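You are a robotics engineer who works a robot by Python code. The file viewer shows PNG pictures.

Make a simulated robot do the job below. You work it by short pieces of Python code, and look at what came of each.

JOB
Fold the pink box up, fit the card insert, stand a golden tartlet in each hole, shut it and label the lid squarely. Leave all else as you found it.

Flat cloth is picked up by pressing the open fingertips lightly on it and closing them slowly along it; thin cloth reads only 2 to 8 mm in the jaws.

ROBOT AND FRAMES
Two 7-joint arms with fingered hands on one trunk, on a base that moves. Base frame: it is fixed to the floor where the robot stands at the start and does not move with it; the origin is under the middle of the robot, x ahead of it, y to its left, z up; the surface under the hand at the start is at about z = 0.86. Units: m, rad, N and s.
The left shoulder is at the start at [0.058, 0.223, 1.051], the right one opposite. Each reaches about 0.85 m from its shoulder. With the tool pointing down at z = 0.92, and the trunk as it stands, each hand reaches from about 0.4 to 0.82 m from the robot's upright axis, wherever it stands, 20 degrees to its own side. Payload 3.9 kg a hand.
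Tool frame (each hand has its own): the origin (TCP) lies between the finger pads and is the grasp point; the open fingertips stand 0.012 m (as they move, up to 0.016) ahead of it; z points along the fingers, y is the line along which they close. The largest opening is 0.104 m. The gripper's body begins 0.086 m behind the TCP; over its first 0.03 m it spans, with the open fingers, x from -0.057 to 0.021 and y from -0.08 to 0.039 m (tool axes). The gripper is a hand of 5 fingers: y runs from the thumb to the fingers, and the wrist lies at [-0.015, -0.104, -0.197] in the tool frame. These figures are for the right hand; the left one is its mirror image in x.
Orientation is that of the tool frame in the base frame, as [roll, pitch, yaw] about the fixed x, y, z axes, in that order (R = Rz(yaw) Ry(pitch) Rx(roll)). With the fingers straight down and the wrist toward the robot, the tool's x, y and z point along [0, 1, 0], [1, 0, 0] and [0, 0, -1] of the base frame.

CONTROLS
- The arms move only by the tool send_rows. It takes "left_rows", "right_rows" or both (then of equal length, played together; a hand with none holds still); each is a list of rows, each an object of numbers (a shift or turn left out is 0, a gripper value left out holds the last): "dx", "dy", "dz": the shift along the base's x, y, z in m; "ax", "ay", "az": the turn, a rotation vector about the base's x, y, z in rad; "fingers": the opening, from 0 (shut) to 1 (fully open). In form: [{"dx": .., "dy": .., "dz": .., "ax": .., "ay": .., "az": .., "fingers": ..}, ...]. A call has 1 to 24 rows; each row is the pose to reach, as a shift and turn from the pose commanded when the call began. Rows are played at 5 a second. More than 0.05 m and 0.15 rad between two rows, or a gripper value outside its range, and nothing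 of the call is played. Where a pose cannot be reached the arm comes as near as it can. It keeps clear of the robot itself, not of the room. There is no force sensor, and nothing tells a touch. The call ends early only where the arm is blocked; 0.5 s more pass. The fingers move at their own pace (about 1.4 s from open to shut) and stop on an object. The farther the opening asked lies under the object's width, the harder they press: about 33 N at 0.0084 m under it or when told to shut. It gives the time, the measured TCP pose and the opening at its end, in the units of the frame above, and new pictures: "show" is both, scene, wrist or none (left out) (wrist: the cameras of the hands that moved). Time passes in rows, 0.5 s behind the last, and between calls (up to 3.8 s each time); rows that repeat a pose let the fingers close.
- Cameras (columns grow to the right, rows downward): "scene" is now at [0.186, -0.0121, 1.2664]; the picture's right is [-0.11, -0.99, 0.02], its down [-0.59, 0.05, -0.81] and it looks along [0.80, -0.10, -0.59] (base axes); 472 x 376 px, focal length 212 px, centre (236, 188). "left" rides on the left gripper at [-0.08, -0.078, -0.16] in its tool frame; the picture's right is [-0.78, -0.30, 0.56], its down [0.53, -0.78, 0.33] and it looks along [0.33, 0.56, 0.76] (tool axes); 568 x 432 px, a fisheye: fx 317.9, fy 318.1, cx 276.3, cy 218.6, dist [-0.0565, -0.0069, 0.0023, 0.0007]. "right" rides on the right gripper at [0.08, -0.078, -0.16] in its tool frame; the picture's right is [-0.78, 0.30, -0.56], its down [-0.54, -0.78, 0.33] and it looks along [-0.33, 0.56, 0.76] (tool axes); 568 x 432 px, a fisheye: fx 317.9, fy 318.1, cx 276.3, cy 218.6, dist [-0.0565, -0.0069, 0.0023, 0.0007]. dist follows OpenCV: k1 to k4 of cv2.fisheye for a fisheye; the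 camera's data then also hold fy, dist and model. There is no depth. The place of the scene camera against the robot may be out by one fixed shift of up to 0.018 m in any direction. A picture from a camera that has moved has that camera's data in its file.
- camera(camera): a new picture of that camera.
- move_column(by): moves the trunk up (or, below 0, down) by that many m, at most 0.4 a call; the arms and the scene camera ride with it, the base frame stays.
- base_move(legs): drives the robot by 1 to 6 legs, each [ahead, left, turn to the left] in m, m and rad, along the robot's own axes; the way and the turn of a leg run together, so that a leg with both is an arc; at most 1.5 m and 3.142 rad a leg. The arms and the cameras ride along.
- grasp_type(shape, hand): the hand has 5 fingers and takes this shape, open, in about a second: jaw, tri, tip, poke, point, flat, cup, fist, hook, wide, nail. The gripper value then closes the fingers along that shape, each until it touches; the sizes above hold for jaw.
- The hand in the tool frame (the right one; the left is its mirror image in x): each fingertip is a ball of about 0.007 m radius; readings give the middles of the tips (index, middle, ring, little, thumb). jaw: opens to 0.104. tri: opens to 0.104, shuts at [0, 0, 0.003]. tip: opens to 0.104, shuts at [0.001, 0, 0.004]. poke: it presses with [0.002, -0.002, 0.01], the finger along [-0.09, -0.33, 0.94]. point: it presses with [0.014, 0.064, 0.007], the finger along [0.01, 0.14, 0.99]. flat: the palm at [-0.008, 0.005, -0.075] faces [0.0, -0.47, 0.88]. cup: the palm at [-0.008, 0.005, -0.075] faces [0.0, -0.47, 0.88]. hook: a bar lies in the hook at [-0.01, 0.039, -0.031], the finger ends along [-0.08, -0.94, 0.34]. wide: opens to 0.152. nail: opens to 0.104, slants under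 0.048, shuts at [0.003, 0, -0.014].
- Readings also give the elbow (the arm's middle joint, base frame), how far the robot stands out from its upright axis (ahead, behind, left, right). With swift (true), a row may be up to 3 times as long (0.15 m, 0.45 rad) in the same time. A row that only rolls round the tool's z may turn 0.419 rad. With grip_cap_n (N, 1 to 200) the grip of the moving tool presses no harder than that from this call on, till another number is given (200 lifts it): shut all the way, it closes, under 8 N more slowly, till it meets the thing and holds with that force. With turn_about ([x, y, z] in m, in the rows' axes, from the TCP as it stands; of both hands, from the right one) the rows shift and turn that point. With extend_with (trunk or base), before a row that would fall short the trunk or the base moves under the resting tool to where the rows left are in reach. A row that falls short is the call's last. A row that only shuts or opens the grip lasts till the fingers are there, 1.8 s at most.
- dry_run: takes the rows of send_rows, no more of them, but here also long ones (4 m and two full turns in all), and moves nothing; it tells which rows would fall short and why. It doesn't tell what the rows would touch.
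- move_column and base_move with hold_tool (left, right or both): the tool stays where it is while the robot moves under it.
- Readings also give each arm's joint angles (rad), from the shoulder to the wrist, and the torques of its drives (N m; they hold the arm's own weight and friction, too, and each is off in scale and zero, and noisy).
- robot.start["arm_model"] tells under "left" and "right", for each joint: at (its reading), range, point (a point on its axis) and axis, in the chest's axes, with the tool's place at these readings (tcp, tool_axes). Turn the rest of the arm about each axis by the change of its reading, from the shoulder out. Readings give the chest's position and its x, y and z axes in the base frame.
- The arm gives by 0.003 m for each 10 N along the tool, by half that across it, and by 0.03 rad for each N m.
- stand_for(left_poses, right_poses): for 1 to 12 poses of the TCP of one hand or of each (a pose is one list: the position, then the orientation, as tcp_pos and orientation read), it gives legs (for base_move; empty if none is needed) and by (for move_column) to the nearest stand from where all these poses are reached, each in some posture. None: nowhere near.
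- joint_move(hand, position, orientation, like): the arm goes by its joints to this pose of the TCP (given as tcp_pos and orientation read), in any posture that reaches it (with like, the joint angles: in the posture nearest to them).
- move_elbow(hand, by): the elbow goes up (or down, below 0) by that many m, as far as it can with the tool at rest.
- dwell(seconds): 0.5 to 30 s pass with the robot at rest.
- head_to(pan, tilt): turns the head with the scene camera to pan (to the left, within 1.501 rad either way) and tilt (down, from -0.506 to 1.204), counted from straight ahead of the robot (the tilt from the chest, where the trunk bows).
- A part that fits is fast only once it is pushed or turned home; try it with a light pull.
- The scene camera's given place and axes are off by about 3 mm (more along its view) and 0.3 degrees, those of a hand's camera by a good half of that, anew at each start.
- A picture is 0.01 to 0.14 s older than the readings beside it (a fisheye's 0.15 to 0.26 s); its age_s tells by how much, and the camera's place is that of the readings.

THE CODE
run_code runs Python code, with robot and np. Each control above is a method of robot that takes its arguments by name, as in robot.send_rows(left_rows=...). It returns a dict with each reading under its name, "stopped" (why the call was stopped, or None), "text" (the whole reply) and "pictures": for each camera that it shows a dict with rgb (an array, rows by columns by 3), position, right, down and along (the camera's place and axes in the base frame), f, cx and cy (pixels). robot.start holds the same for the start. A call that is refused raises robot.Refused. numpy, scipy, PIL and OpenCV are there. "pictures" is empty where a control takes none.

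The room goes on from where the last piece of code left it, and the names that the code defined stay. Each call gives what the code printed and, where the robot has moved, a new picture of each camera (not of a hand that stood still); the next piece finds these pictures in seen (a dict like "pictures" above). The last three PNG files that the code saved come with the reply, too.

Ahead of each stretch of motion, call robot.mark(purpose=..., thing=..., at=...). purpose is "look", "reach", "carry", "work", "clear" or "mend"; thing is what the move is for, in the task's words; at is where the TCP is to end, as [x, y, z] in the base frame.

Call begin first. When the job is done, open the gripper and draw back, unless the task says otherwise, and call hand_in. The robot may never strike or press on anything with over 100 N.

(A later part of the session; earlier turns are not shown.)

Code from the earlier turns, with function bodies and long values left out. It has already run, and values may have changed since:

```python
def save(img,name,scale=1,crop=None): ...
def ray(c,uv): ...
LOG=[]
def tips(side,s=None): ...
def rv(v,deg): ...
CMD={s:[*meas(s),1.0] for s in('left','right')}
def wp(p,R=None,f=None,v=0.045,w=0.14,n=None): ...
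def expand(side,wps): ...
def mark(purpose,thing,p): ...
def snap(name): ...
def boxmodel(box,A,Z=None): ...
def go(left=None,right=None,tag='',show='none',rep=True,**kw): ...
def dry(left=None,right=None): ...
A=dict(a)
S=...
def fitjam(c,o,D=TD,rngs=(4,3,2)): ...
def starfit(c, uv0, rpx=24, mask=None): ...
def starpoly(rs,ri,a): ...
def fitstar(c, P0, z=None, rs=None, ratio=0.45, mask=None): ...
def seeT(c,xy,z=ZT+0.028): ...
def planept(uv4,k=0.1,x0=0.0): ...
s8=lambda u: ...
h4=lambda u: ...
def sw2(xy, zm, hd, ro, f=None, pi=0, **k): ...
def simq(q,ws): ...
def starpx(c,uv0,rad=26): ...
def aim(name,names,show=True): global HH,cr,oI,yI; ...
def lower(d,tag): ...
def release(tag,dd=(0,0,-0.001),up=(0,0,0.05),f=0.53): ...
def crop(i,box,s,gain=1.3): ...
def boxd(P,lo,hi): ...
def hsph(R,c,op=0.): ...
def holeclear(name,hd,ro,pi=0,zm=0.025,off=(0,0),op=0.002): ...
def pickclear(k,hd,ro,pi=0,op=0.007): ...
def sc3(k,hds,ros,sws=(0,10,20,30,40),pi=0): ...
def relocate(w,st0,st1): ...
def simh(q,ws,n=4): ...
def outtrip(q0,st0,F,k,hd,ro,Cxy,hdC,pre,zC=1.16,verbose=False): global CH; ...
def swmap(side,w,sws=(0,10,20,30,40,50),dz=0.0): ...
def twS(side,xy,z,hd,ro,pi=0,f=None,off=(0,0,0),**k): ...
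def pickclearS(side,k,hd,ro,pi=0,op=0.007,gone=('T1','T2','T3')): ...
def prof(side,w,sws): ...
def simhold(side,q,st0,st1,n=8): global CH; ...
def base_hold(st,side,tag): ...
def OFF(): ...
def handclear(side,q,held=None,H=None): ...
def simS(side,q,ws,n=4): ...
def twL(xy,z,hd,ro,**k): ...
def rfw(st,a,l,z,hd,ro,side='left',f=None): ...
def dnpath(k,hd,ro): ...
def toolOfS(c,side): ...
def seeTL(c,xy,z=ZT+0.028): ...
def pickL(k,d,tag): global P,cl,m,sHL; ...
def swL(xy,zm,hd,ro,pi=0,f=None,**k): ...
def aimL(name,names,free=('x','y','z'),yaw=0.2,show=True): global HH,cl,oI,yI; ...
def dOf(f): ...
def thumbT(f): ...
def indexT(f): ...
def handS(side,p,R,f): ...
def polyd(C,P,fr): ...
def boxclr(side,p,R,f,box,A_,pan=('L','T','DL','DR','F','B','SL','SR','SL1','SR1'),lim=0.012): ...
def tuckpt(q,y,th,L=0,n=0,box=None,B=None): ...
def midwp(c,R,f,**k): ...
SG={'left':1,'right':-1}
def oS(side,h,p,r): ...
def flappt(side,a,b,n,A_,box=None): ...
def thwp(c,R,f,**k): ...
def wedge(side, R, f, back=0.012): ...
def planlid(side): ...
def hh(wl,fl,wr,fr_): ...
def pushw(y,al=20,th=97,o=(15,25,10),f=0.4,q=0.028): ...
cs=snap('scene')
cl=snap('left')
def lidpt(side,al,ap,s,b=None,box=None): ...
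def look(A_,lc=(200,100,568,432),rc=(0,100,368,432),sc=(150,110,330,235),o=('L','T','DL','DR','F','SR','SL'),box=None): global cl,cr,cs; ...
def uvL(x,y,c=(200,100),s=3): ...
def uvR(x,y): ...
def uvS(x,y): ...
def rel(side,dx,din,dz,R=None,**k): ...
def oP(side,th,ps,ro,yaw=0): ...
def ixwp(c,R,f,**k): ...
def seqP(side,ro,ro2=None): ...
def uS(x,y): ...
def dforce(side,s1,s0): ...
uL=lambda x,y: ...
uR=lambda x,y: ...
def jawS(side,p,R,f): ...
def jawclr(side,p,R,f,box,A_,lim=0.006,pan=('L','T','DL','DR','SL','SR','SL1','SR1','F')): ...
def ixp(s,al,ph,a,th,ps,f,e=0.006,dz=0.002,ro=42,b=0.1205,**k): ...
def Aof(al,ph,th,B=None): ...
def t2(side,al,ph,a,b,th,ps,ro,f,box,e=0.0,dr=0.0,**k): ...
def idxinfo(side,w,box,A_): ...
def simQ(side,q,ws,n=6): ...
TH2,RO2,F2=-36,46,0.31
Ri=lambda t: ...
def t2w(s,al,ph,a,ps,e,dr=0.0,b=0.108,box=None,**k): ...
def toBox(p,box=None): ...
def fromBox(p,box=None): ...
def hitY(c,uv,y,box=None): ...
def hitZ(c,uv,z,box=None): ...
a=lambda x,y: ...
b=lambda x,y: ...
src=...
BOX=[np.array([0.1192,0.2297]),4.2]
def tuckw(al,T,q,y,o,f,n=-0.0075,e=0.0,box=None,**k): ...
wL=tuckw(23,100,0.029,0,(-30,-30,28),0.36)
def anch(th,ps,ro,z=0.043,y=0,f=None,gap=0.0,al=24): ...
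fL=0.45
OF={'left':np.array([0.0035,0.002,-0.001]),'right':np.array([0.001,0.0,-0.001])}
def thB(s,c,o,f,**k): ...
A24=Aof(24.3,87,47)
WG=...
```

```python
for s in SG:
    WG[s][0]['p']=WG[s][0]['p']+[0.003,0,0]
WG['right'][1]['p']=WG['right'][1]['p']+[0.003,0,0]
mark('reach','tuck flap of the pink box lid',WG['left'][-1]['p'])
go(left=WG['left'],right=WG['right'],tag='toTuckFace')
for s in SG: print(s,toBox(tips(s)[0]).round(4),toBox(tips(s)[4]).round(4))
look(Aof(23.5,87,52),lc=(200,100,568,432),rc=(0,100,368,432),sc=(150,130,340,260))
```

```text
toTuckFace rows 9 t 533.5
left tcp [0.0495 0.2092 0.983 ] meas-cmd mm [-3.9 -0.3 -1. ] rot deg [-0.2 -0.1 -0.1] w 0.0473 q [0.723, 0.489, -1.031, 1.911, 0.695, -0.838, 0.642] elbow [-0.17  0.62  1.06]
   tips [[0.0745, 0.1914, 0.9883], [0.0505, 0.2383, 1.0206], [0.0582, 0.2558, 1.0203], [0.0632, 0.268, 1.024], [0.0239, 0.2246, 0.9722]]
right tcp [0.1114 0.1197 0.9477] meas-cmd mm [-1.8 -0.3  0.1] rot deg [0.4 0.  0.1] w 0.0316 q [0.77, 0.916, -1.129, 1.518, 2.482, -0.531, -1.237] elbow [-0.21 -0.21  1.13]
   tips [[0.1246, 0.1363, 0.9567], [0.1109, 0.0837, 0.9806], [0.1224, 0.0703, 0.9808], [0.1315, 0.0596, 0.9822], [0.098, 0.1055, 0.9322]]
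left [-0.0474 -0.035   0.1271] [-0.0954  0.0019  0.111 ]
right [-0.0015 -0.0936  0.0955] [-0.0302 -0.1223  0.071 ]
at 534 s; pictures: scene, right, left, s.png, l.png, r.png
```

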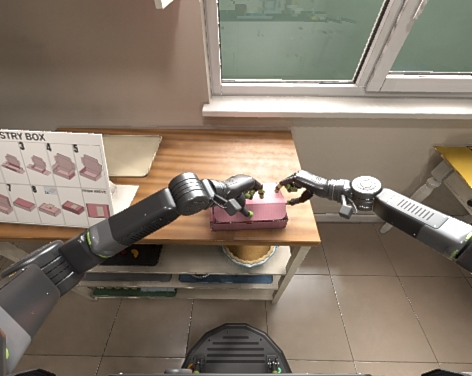

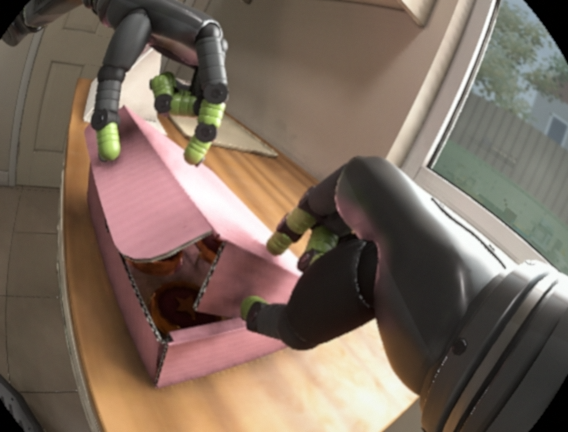

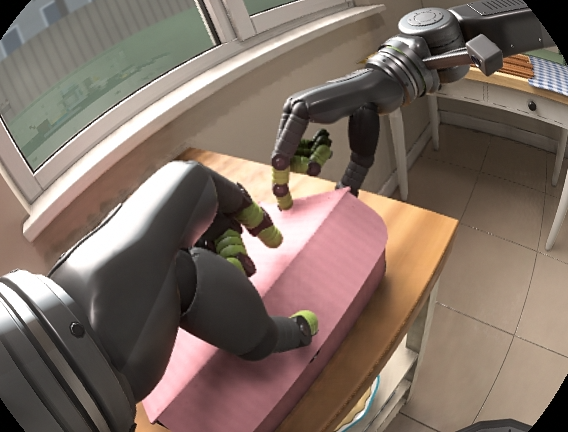

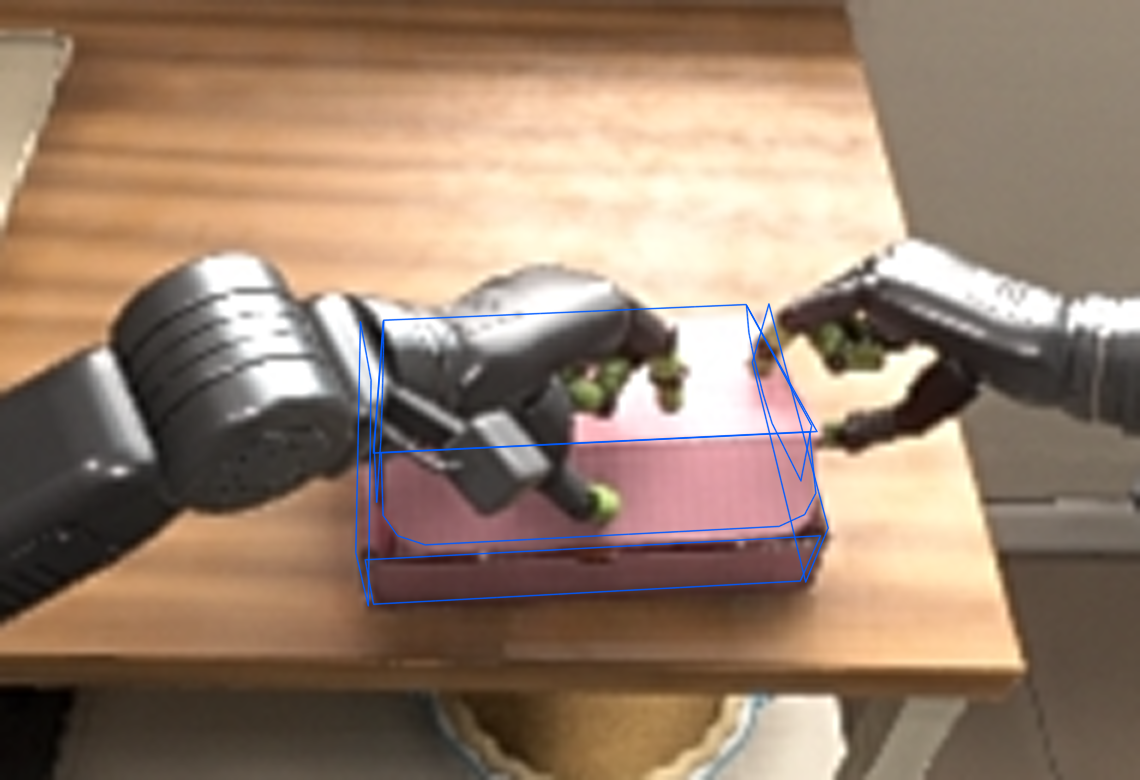

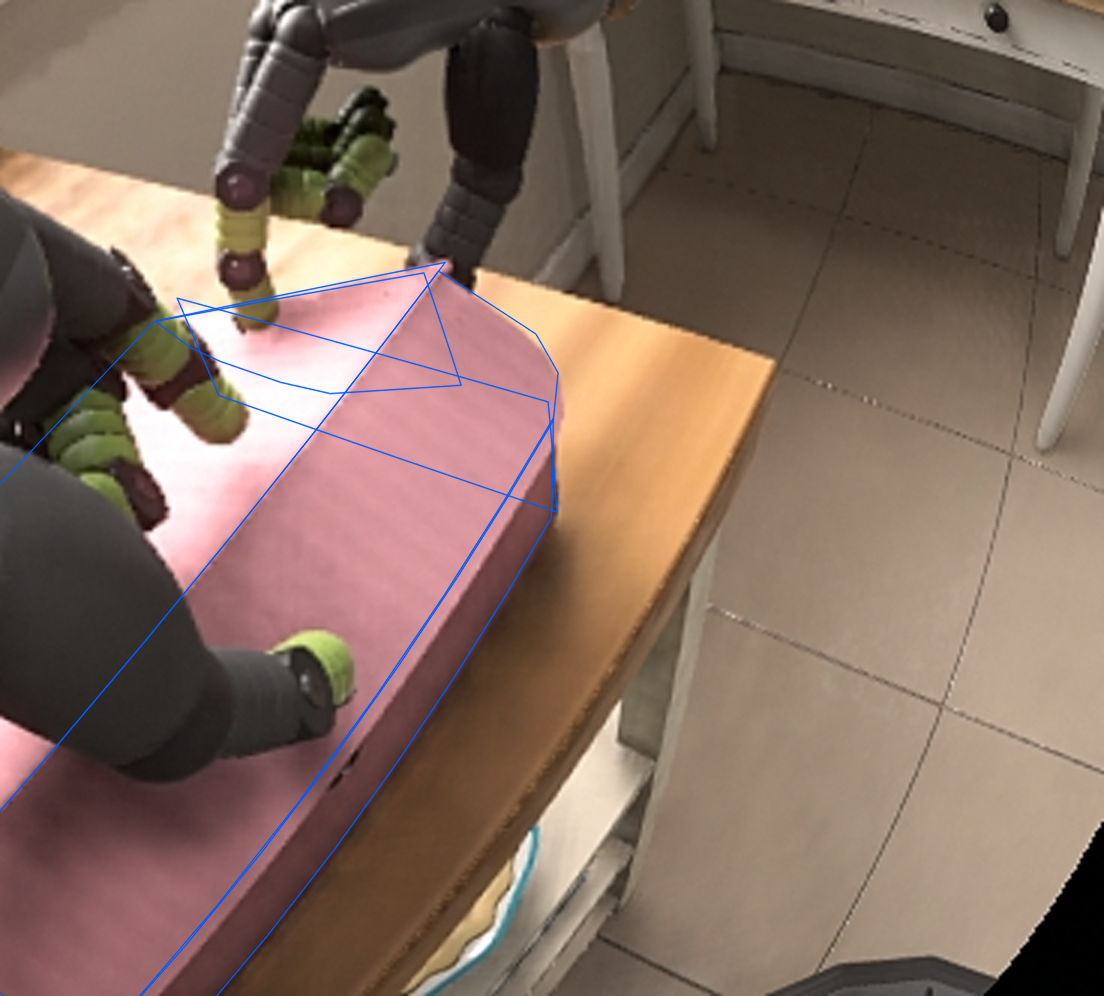

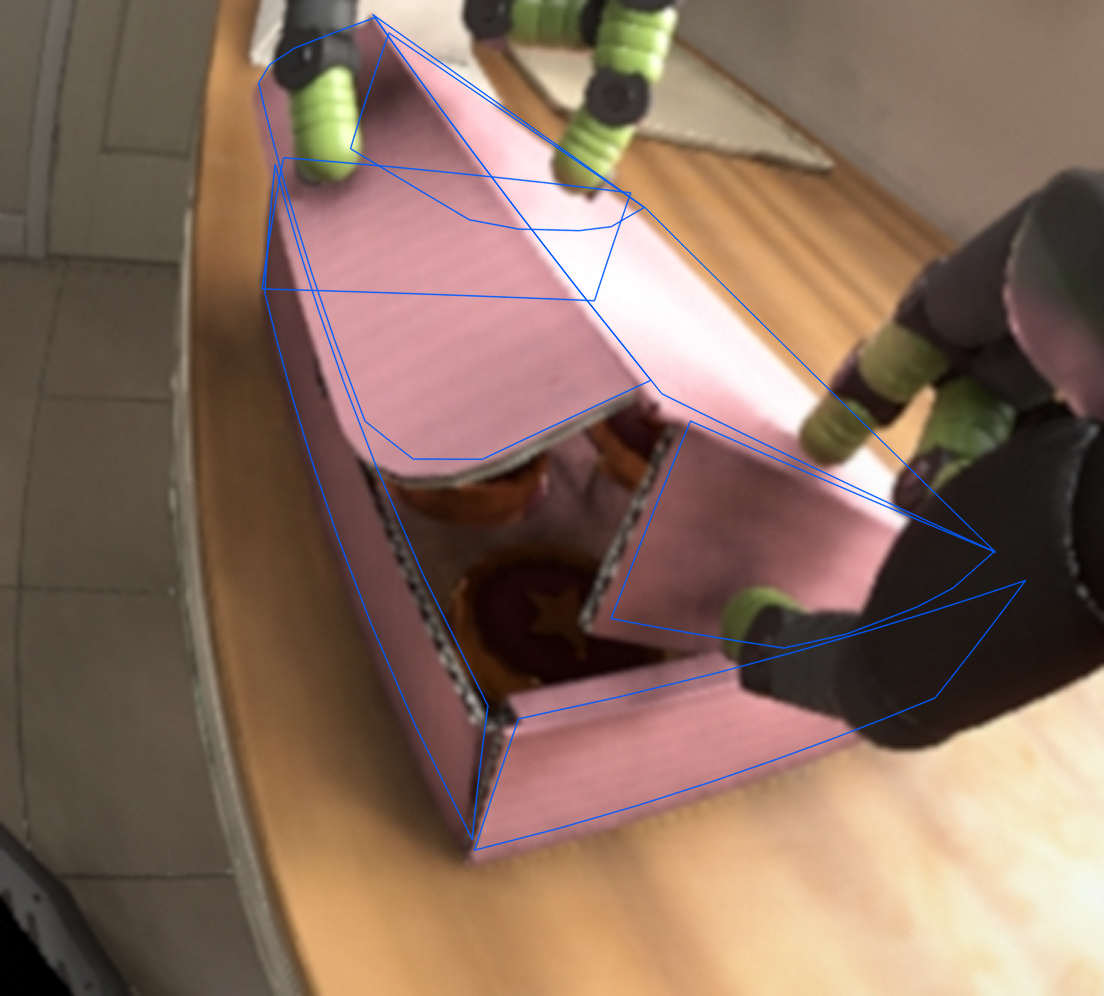

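```python
BOX=[np.array([0.1185,0.2287]),4.1]
oA=(-28,-12,34); wA,xA=anch(*oA,z=0.043); print(xA)
WH=[thB('right',[-0.018,-0.132,0.086],(-35,-39,45),F2,n=1),thB('right',[0.045,-0.125,0.094],(-33,-30,41),F2,v=0.035),thB('right',[0.10,-0.07,0.08],(-30,-20,37),F2,v=0.04),thB('right',[xA+0.012,-0.012,0.056],(-28,-13,34),F2,v=0.035),thB('right',[xA+0.004,0.0,0.043],oA,F2,n=1),thB('right',[xA-0.001,0.0,0.043],oA,F2,n=1)]
for x in expand('right',WH): print(toBox(x[0]-OF['right']).round(3),boxclr('right',x[0]-OF['right'],x[1],x[2],BOX,Aof(25,87,52),lim=0.008),hh(dict(p=CMD['left'][0],R=CMD['left'][1]),fL,dict(p=x[0],R=x[1]),F2))
print(simQ('right',S['right_joint angles'],WH,3))
if dry(right=WH):
    mark('reach','back wall of the pink box',WH[-1]['p'])
    go(right=WH,tag='anchor')
    for s in SG: print(s,toBox(tips(s)[0]).round(4),toBox(tips(s)[4]).round(4))
    look(Aof(23.5,87,52),lc=(200,100,568,432),rc=(0,100,368,432),sc=(150,130,340,260))
```

```text
0.09500000000000001
[-0.003 -0.12   0.101] {} 0.077
[ 0.03  -0.117  0.104] {} 0.098
[ 0.062 -0.114  0.107] {} 0.116
[ 0.081 -0.096  0.101] {} 0.114
[ 0.1   -0.078  0.095] {} 0.113
[ 0.12 -0.06  0.09] {} 0.104
[ 0.124 -0.031  0.077] {} 0.081
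[ 0.128 -0.002  0.063] {} 0.065
[0.12 0.01 0.05] {'th-L': 0.8, 'th-B': 0.8} 0.051
[0.115 0.01  0.05 ] {'th-L': -2.5, 'th-B': -2.7} 0.047
(array([ 1.1905,  0.3182, -1.5714,  0.8133,  2.2798, -0.5341, -0.5271]), {'m': 0.39, 'q6': 0.53, 'card': 0.43, 'dq': 0.13, 'sw': [-7, -7, -6, -3, -2, -2]})
right every row is in reach
anchor rows 10 t 536.1
right tcp [0.2325 0.2465 0.9093] meas-cmd mm [-1.  -0.2 -0.9] rot deg [-0.   0.2 -0.2] w 0.0322 q [1.201, 0.34, -1.587, 0.86, 2.26, -0.513, -0.487] elbow [-0.08 -0.05  1.16]
   tips [[0.2513, 0.2605, 0.9101], [0.239, 0.2144, 0.9455], [0.247, 0.1988, 0.9436], [0.2538, 0.1865, 0.9433], [0.2117, 0.2345, 0.9027]]
left [-0.045  -0.0343  0.1282] [-0.0906  0.0029  0.1106]
right [0.1348 0.0222 0.0489] [ 0.0934 -0.0009  0.0415]
at 536 s; pictures: scene, right, s.png, l.png, r.png
```

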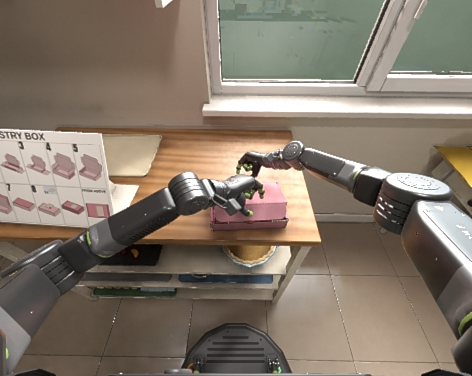

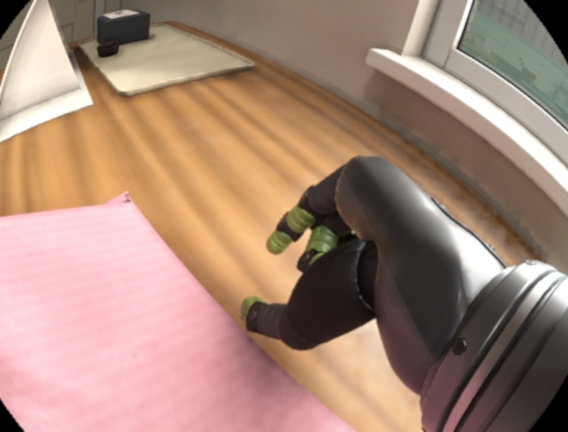

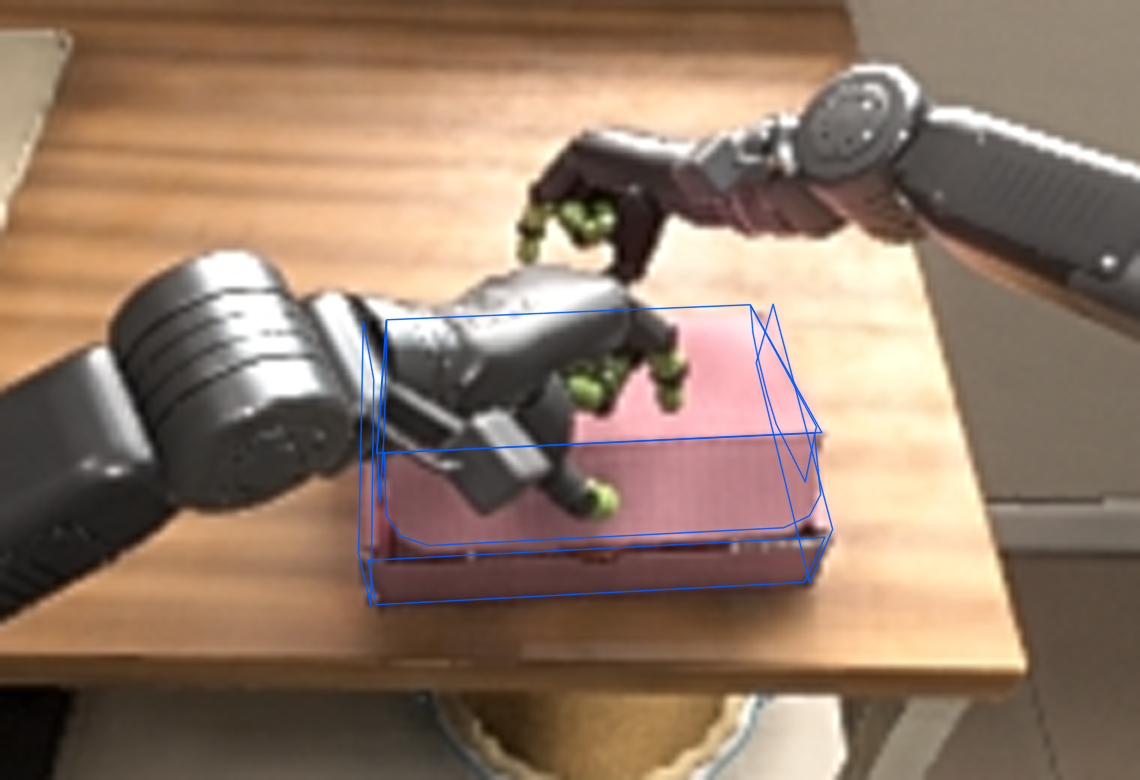

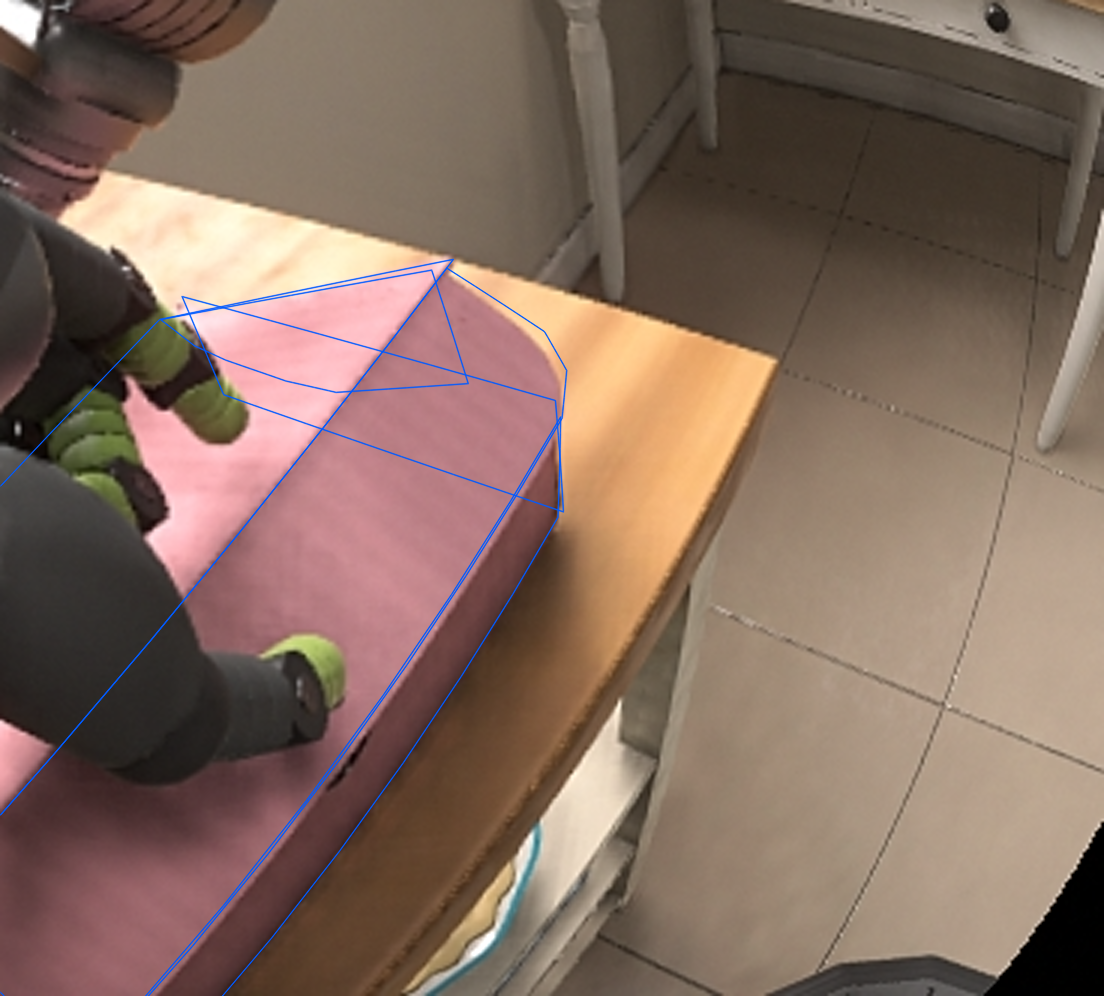

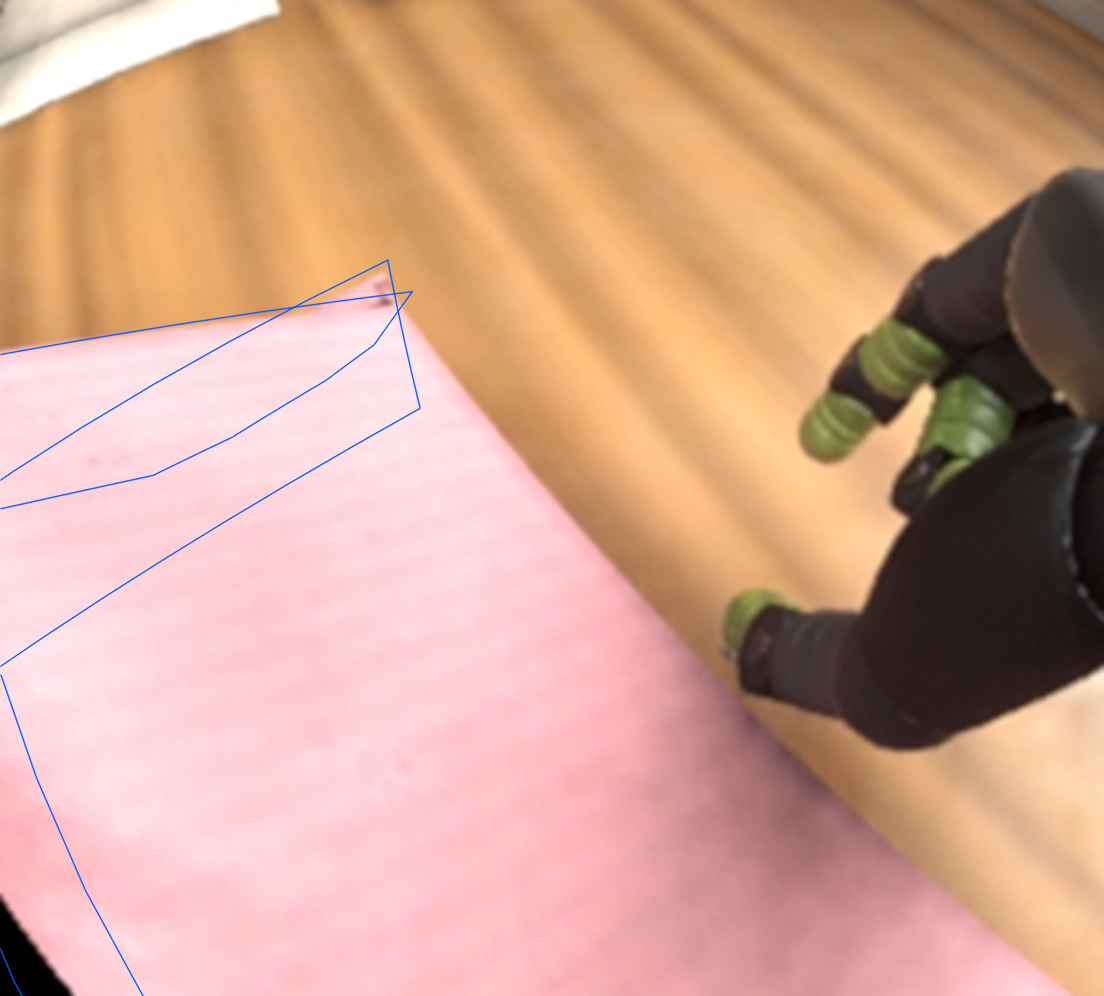

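```python
BOX=[np.array([0.1188,0.2298]),4.1]
u=np.array([0.917,0,-0.399])
PT=[([-0.092,-0.001,0.106],0.0,-23),([-0.0885,-0.002,0.0995],0.0015,-26),([-0.083,-0.002,0.094],0.003,-28),([-0.0759,-0.002,0.0906],0.0045,-30)]
WI={'left':[thB('left',np.array(c)+e*u,(-36,ps,34),fL,n=1) for c,e,ps in PT],
    'right':[thB('right',[xA-0.001-d,y,0.043],oA,F2,n=1) for d,y in((0.002,0.003),(0.004,0.004),(0.005,0.004),(0.006,0.004))]}
mark('work','tuck flap of the pink box lid',WI['left'][-1]['p'])
n0=len(LOG)
go(left=WI['left'],right=WI['right'],tag='tuckIn')
for s in SG: print(s,toBox(tips(s)[0]).round(4),toBox(tips(s)[4]).round(4),dforce(s,LOG[-1][1],LOG[n0-1][1]))
look(Aof(23.5,87,100),lc=(200,130,480,432),rc=(0,100,368,432),sc=(190,170,310,250))
```

```text
tuckIn rows 4 t 537.5
left tcp [0.0705 0.2078 0.9669] meas-cmd mm [-3.1 -1.4  2.6] rot deg [-0.1  0.2 -0.2] w 0.0498 q [0.674, 0.475, -1.044, 1.864, 0.546, -0.714, 0.586] elbow [-0.18  0.62  1.05]
   tips [[0.0944, 0.1898, 0.9757], [0.0658, 0.2364, 1.0046], [0.0735, 0.2539, 1.0057], [0.0779, 0.2661, 1.0102], [0.044, 0.2222, 0.9522]]
right tcp [0.2282 0.2527 0.9128] meas-cmd mm [0.7 1.4 2.6] rot deg [-0.   0.2 -0.2] w 0.0295 q [1.208, 0.346, -1.602, 0.89, 2.246, -0.496, -0.456] elbow [-0.07 -0.05  1.16]
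   tips [[0.2471, 0.2668, 0.9136], [0.2347, 0.2207, 0.949], [0.2427, 0.2051, 0.9471], [0.2495, 0.1928, 0.9468], [0.2091, 0.2433, 0.9063]]
left [-0.0272 -0.0382  0.1145] [-0.0751 -0.0022  0.091 ] [ 5.6  0.5 -0.9]
right [0.1306 0.0277 0.0524] [0.091  0.007  0.0451] [-2.  -0.4 -3.2]
at 538 s; pictures: scene, right, left, s.png, l.png, r.png
```

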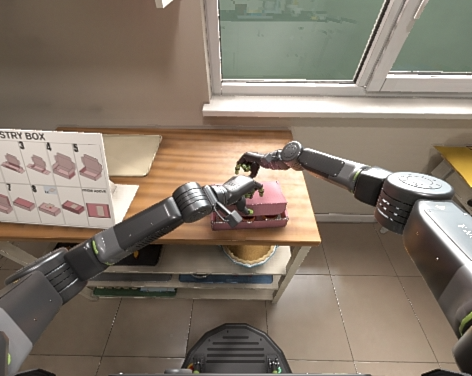

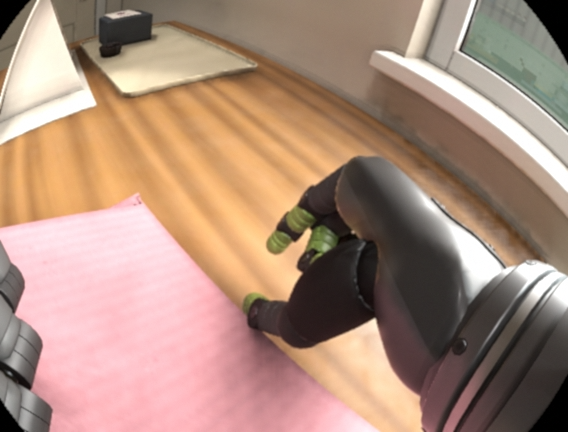

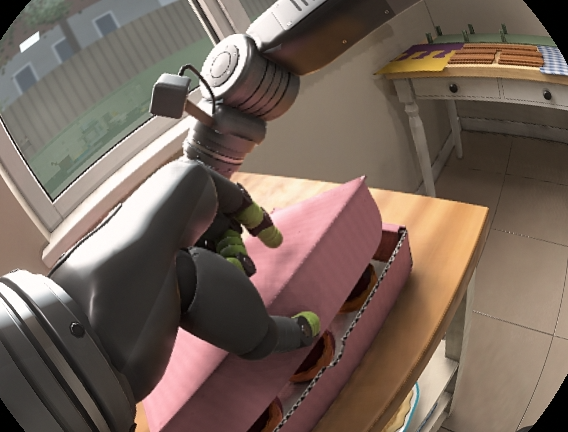

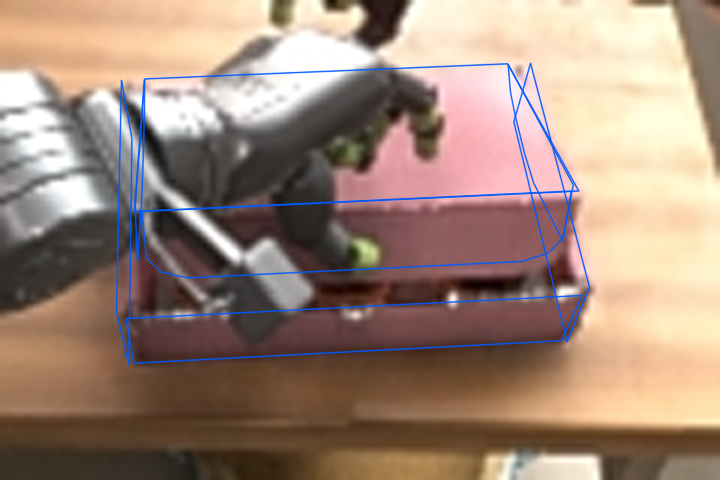

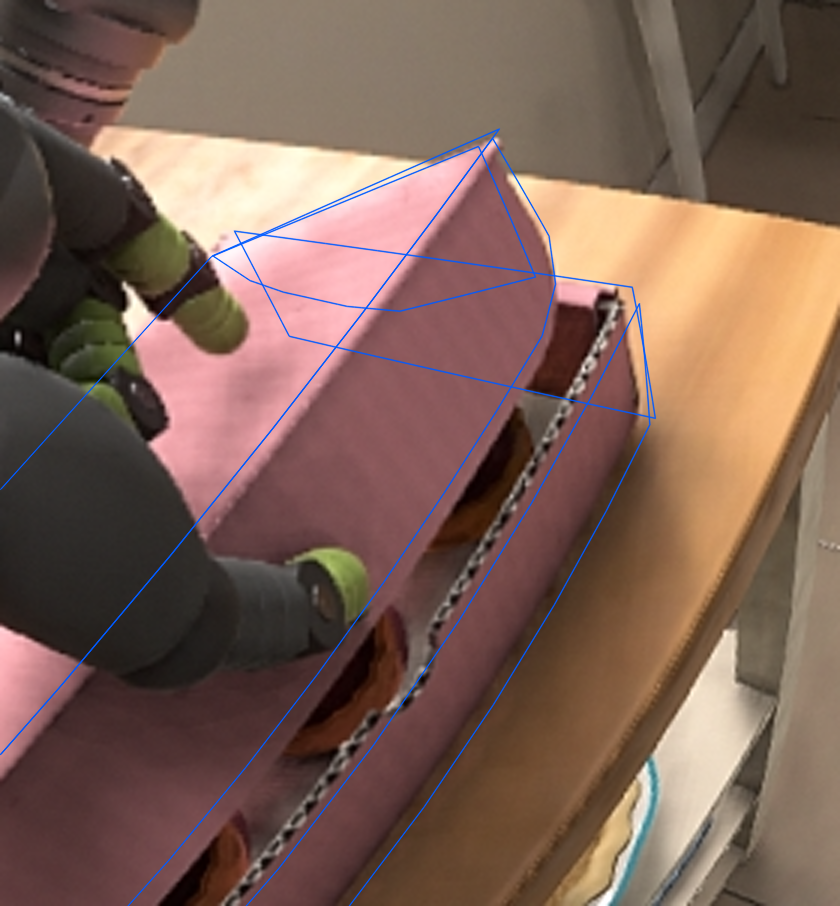

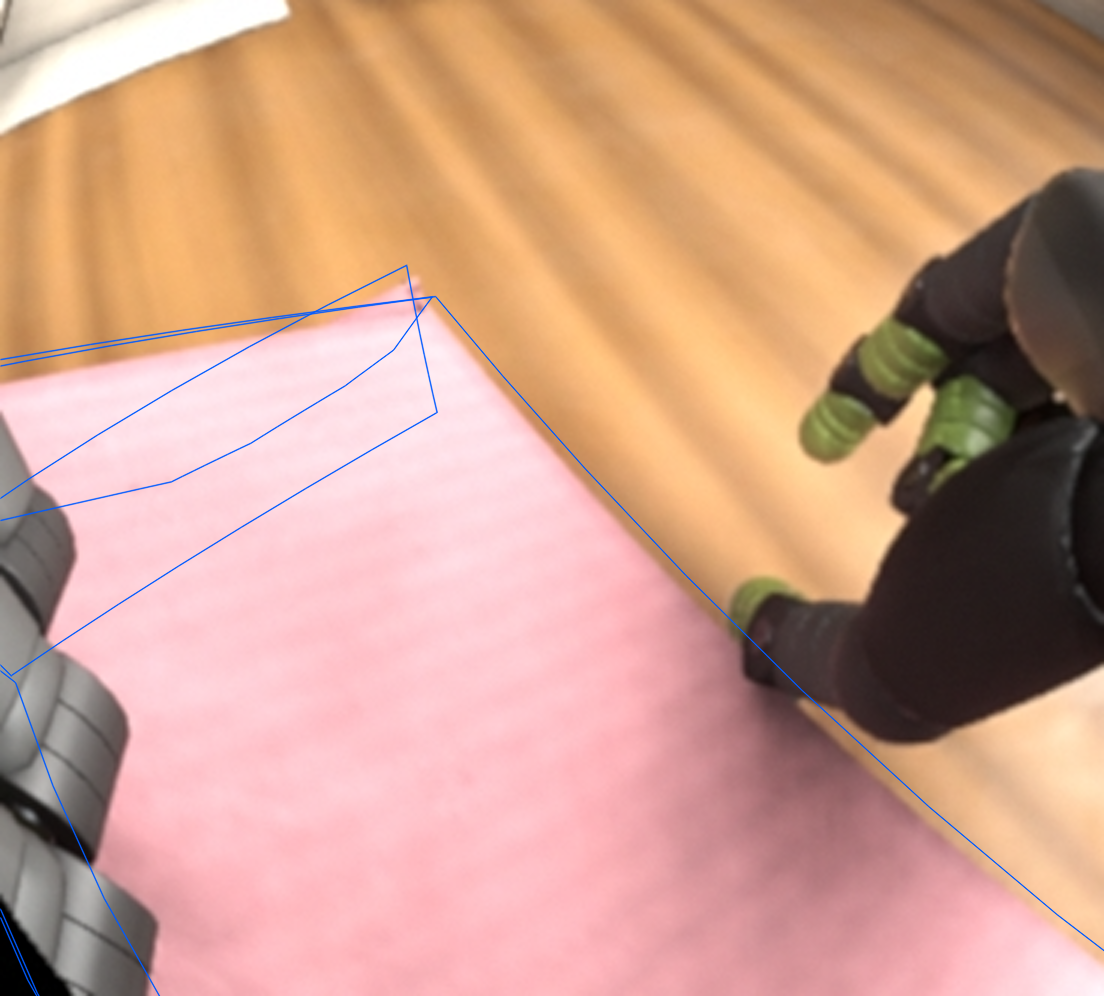

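```python
def lineXZ(obs,z=None):
    # a line along the box's y axis, seen by several rays -> (x,z)
    Aa=[];bb=[]
    for c,uv in obs:
        o=toBox(c['position']); d=ray(c,uv)@rv([0,0,1],BOX[1]); n=np.array([d[2],-d[0]]); n/=np.linalg.norm(n); Aa.append(n); bb.append(n@o[[0,2]])
    Aa=np.array(Aa);bb=np.array(bb)
    if z is not None: return ((bb-Aa[:,1]*z)/Aa[:,0]).round(4)
    x=np.linalg.lstsq(Aa,bb,rcond=None)[0]; return x.round(4),((Aa@x-bb)*1000).round(1)
a=lambda x,y:(cl,uvL(x,y,(200,130),3)); b=lambda x,y:(cs,uvL(x,y,(190,170),6))
print('cam',toBox(cl['position']).round(3),toBox(cs['position']).round(3))
print('tip',lineXZ([a(515,403),a(425,553),a(388,607),a(287,755),b(520,275),b(400,283)]))
print('front',lineXZ([a(612,312),a(437,620),a(370,715),a(232,897),b(580,293),b(450,299)]),lineXZ([a(612,312),a(437,620),a(370,715),a(232,897),b(580,293),b(450,299)],0.0535))
print('crease',lineXZ([a(497,143),a(208,537),a(2,778),b(575,195),b(400,203)]))
for nm,uv,y in(('crease',a(503,160),-0.1035),('q33',a(553,268),-0.1035),('tipcorner',a(545,352),-0.084),('Fcorner',a(617,300),-0.117)): print(nm,hitY(cl,uv[1],y).round(4))
```

```text
cam [-0.178  0.047  0.232] [-0.426  0.067  0.611]
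tip (array([-0.0479,  0.0246]), array([ 2.5,  1.2,  1.2, -0.4, -1.7, -2.8]))
front (array([-0.0431, -0.0075]), array([ 1.6, -0.3, -0. , -1. , -0.3, -0. ])) [-0.076  -0.0777 -0.0774 -0.0783 -0.0812 -0.0808]
crease (array([-0.0616,  0.1124]), array([ 0.9, -0.7, -0.3, -0. ,  0.1]))
crease [-0.0633 -0.1035  0.1105]
q33 [-0.0677 -0.1035  0.0769]
tipcorner [-0.0724 -0.084   0.0675]
Fcorner [-0.0761 -0.117   0.0542]
at 538 s; pictures: none, as the robot has not moved
```

```python
RB=rv([0,0,1],BOX[1])
def relB(s,d,R=None,f=None,**k): return wp(CMD[s][0]+RB@np.array(d,float),R,f,**k)
WJ=[relB('left',[0.0018,0,-0.0045],n=1),relB('left',[0.0008,0,-0.0135],n=1)]
mark('work','lid of the pink box',WJ[-1]['p'])
go(left=WJ,tag='lower1')
for s in SG: print(s,toBox(tips(s)[0]).round(4),toBox(tips(s)[4]).round(4))
cl=snap('left'); cs=snap('scene')
save(cl,'l.png',5,(240,160,440,420)); save(cs,'s.png',8,(190,170,310,250))
```

```text
lower1 rows 2 t 539.4
left tcp [0.0692 0.2084 0.9525] meas-cmd mm [-5.2 -0.8  1.7] rot deg [-0.3  0.2 -0.1] w 0.046 q [0.651, 0.471, -1.049, 1.843, 0.527, -0.684, 0.579] elbow [-0.19  0.62  1.04]
   tips [[0.0931, 0.1905, 0.9614], [0.0644, 0.2372, 0.9901], [0.0721, 0.2548, 0.9911], [0.0765, 0.2669, 0.9956], [0.0477, 0.2244, 0.9371]]
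left [-0.0285 -0.0373  0.1002] [-0.0713 -0.0003  0.0759]
right [0.1322 0.0281 0.0525] [0.0922 0.0064 0.0447]
at 539 s; pictures: scene, left, l.png, s.png
```

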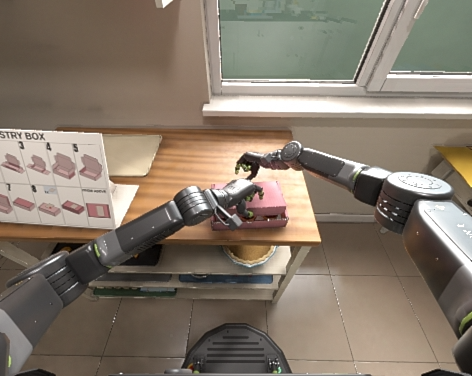

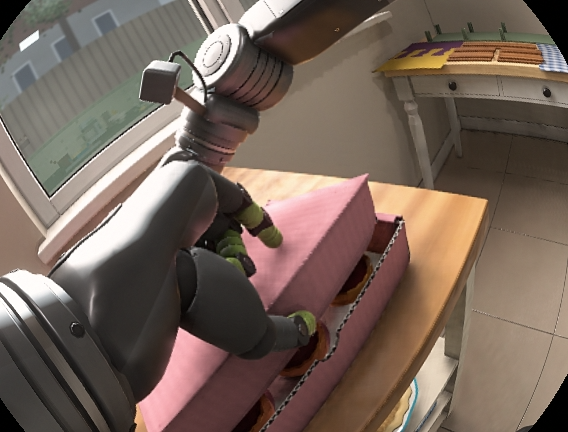

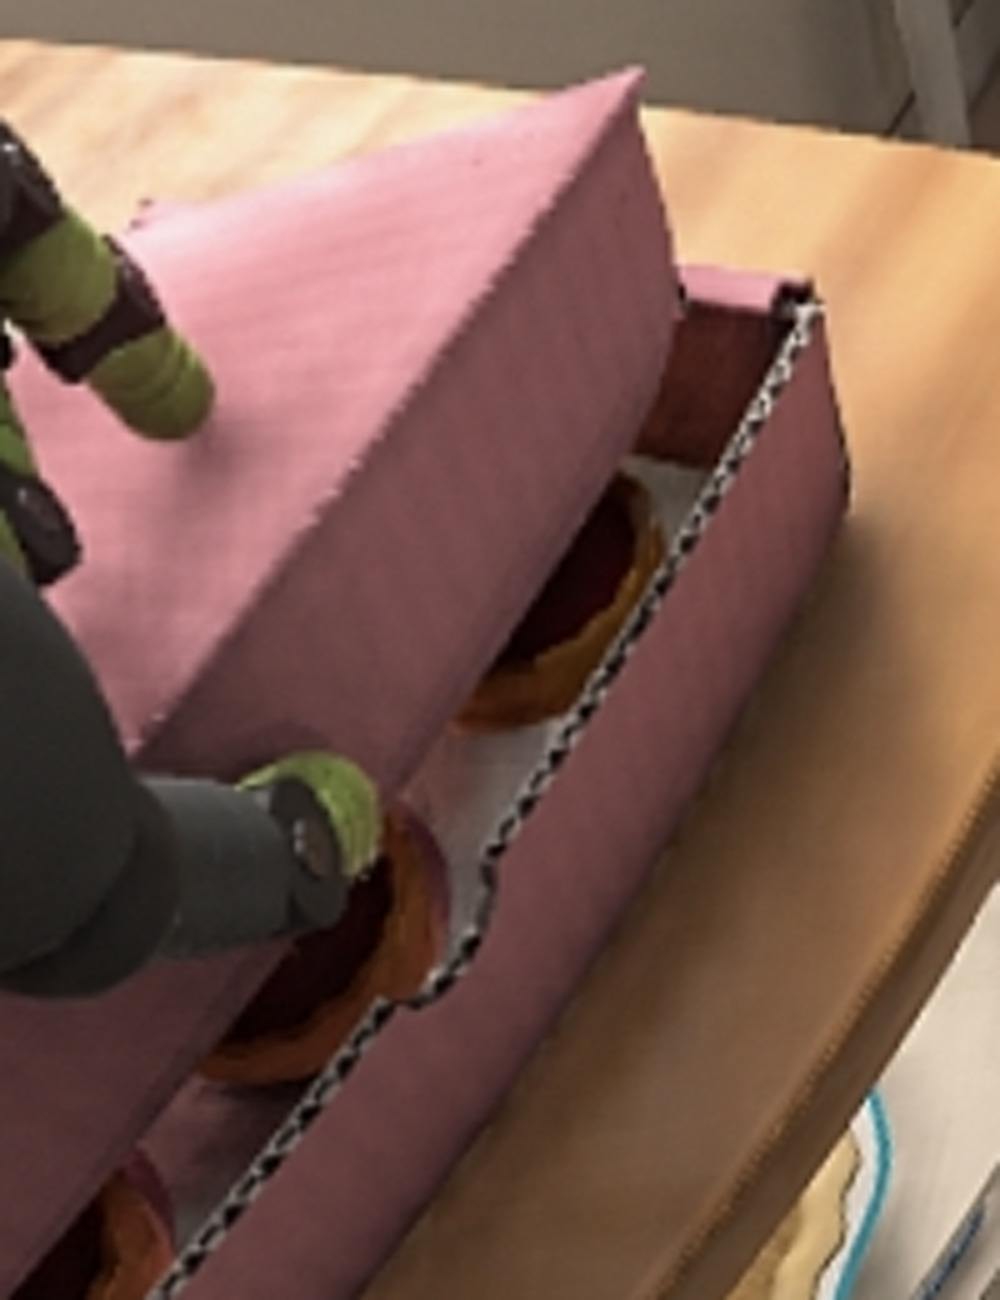

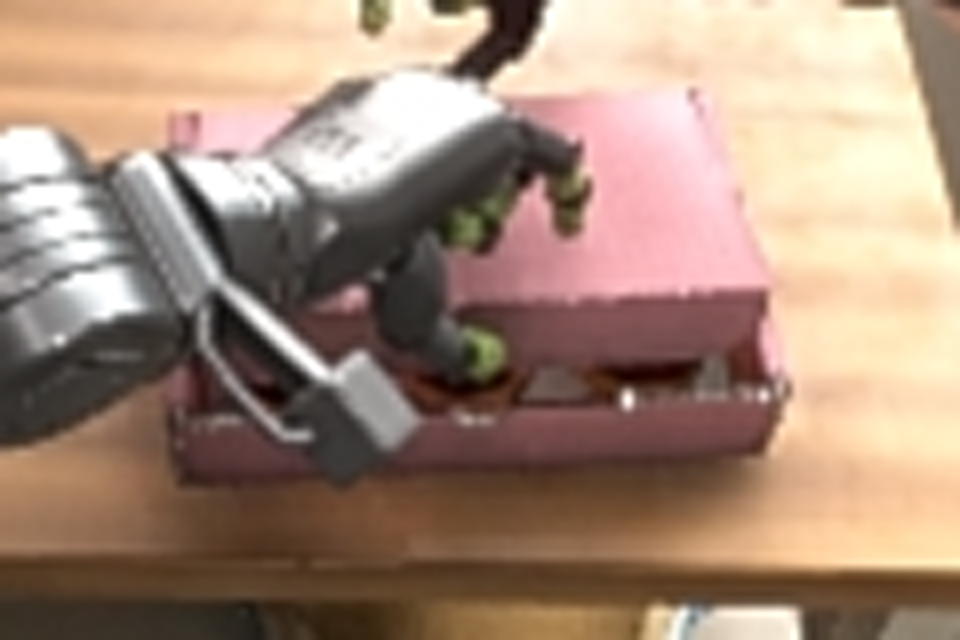

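```python
a=lambda x,y:uvL(x,y,(240,160),5)
for nm,uv,y in(('crease',a(636,100),-0.1035),('q33',a(680,300),-0.1035),('tipcorner',a(655,400),-0.084),('Fcorner',a(812,312),-0.117)): print(nm,hitY(cl,uv,y).round(4))
WJ=[relB('left',[-0.002,0,-0.007],n=1),relB('left',[-0.005,0,-0.0145],n=1)]
mark('work','lid of the pink box',WJ[-1]['p'])
go(left=WJ,tag='lower2')
for s in SG: print(s,toBox(tips(s)[0]).round(4),toBox(tips(s)[4]).round(4))
cl=snap('left'); cs=snap('scene')
save(cl,'l.png',5,(240,160,440,420)); save(cs,'s.png',8,(190,170,310,250))
```

```text
crease [-0.0652 -0.1035  0.1016]
q33 [-0.0611 -0.1035  0.0631]
tipcorner [-0.0662 -0.084   0.0617]
Fcorner [-0.0762 -0.117   0.0507]
lower2 rows 2 t 540.3
left tcp [0.0657 0.2074 0.9358] meas-cmd mm [-3.7 -1.5 -0.5] rot deg [-0.3 -0.  -0. ] w 0.0472 q [0.616, 0.468, -1.052, 1.826, 0.496, -0.649, 0.572] elbow [-0.2   0.62  1.03]
   tips [[0.0896, 0.1895, 0.9447], [0.0608, 0.2362, 0.9734], [0.0685, 0.2537, 0.9744], [0.0729, 0.2659, 0.9789], [0.0443, 0.2234, 0.9204]]
left [-0.032  -0.0381  0.0835] [-0.0748 -0.0011  0.0592]
right [0.1324 0.0281 0.0526] [0.0916 0.0057 0.0454]
at 541 s; pictures: scene, left, l.png, s.png
```

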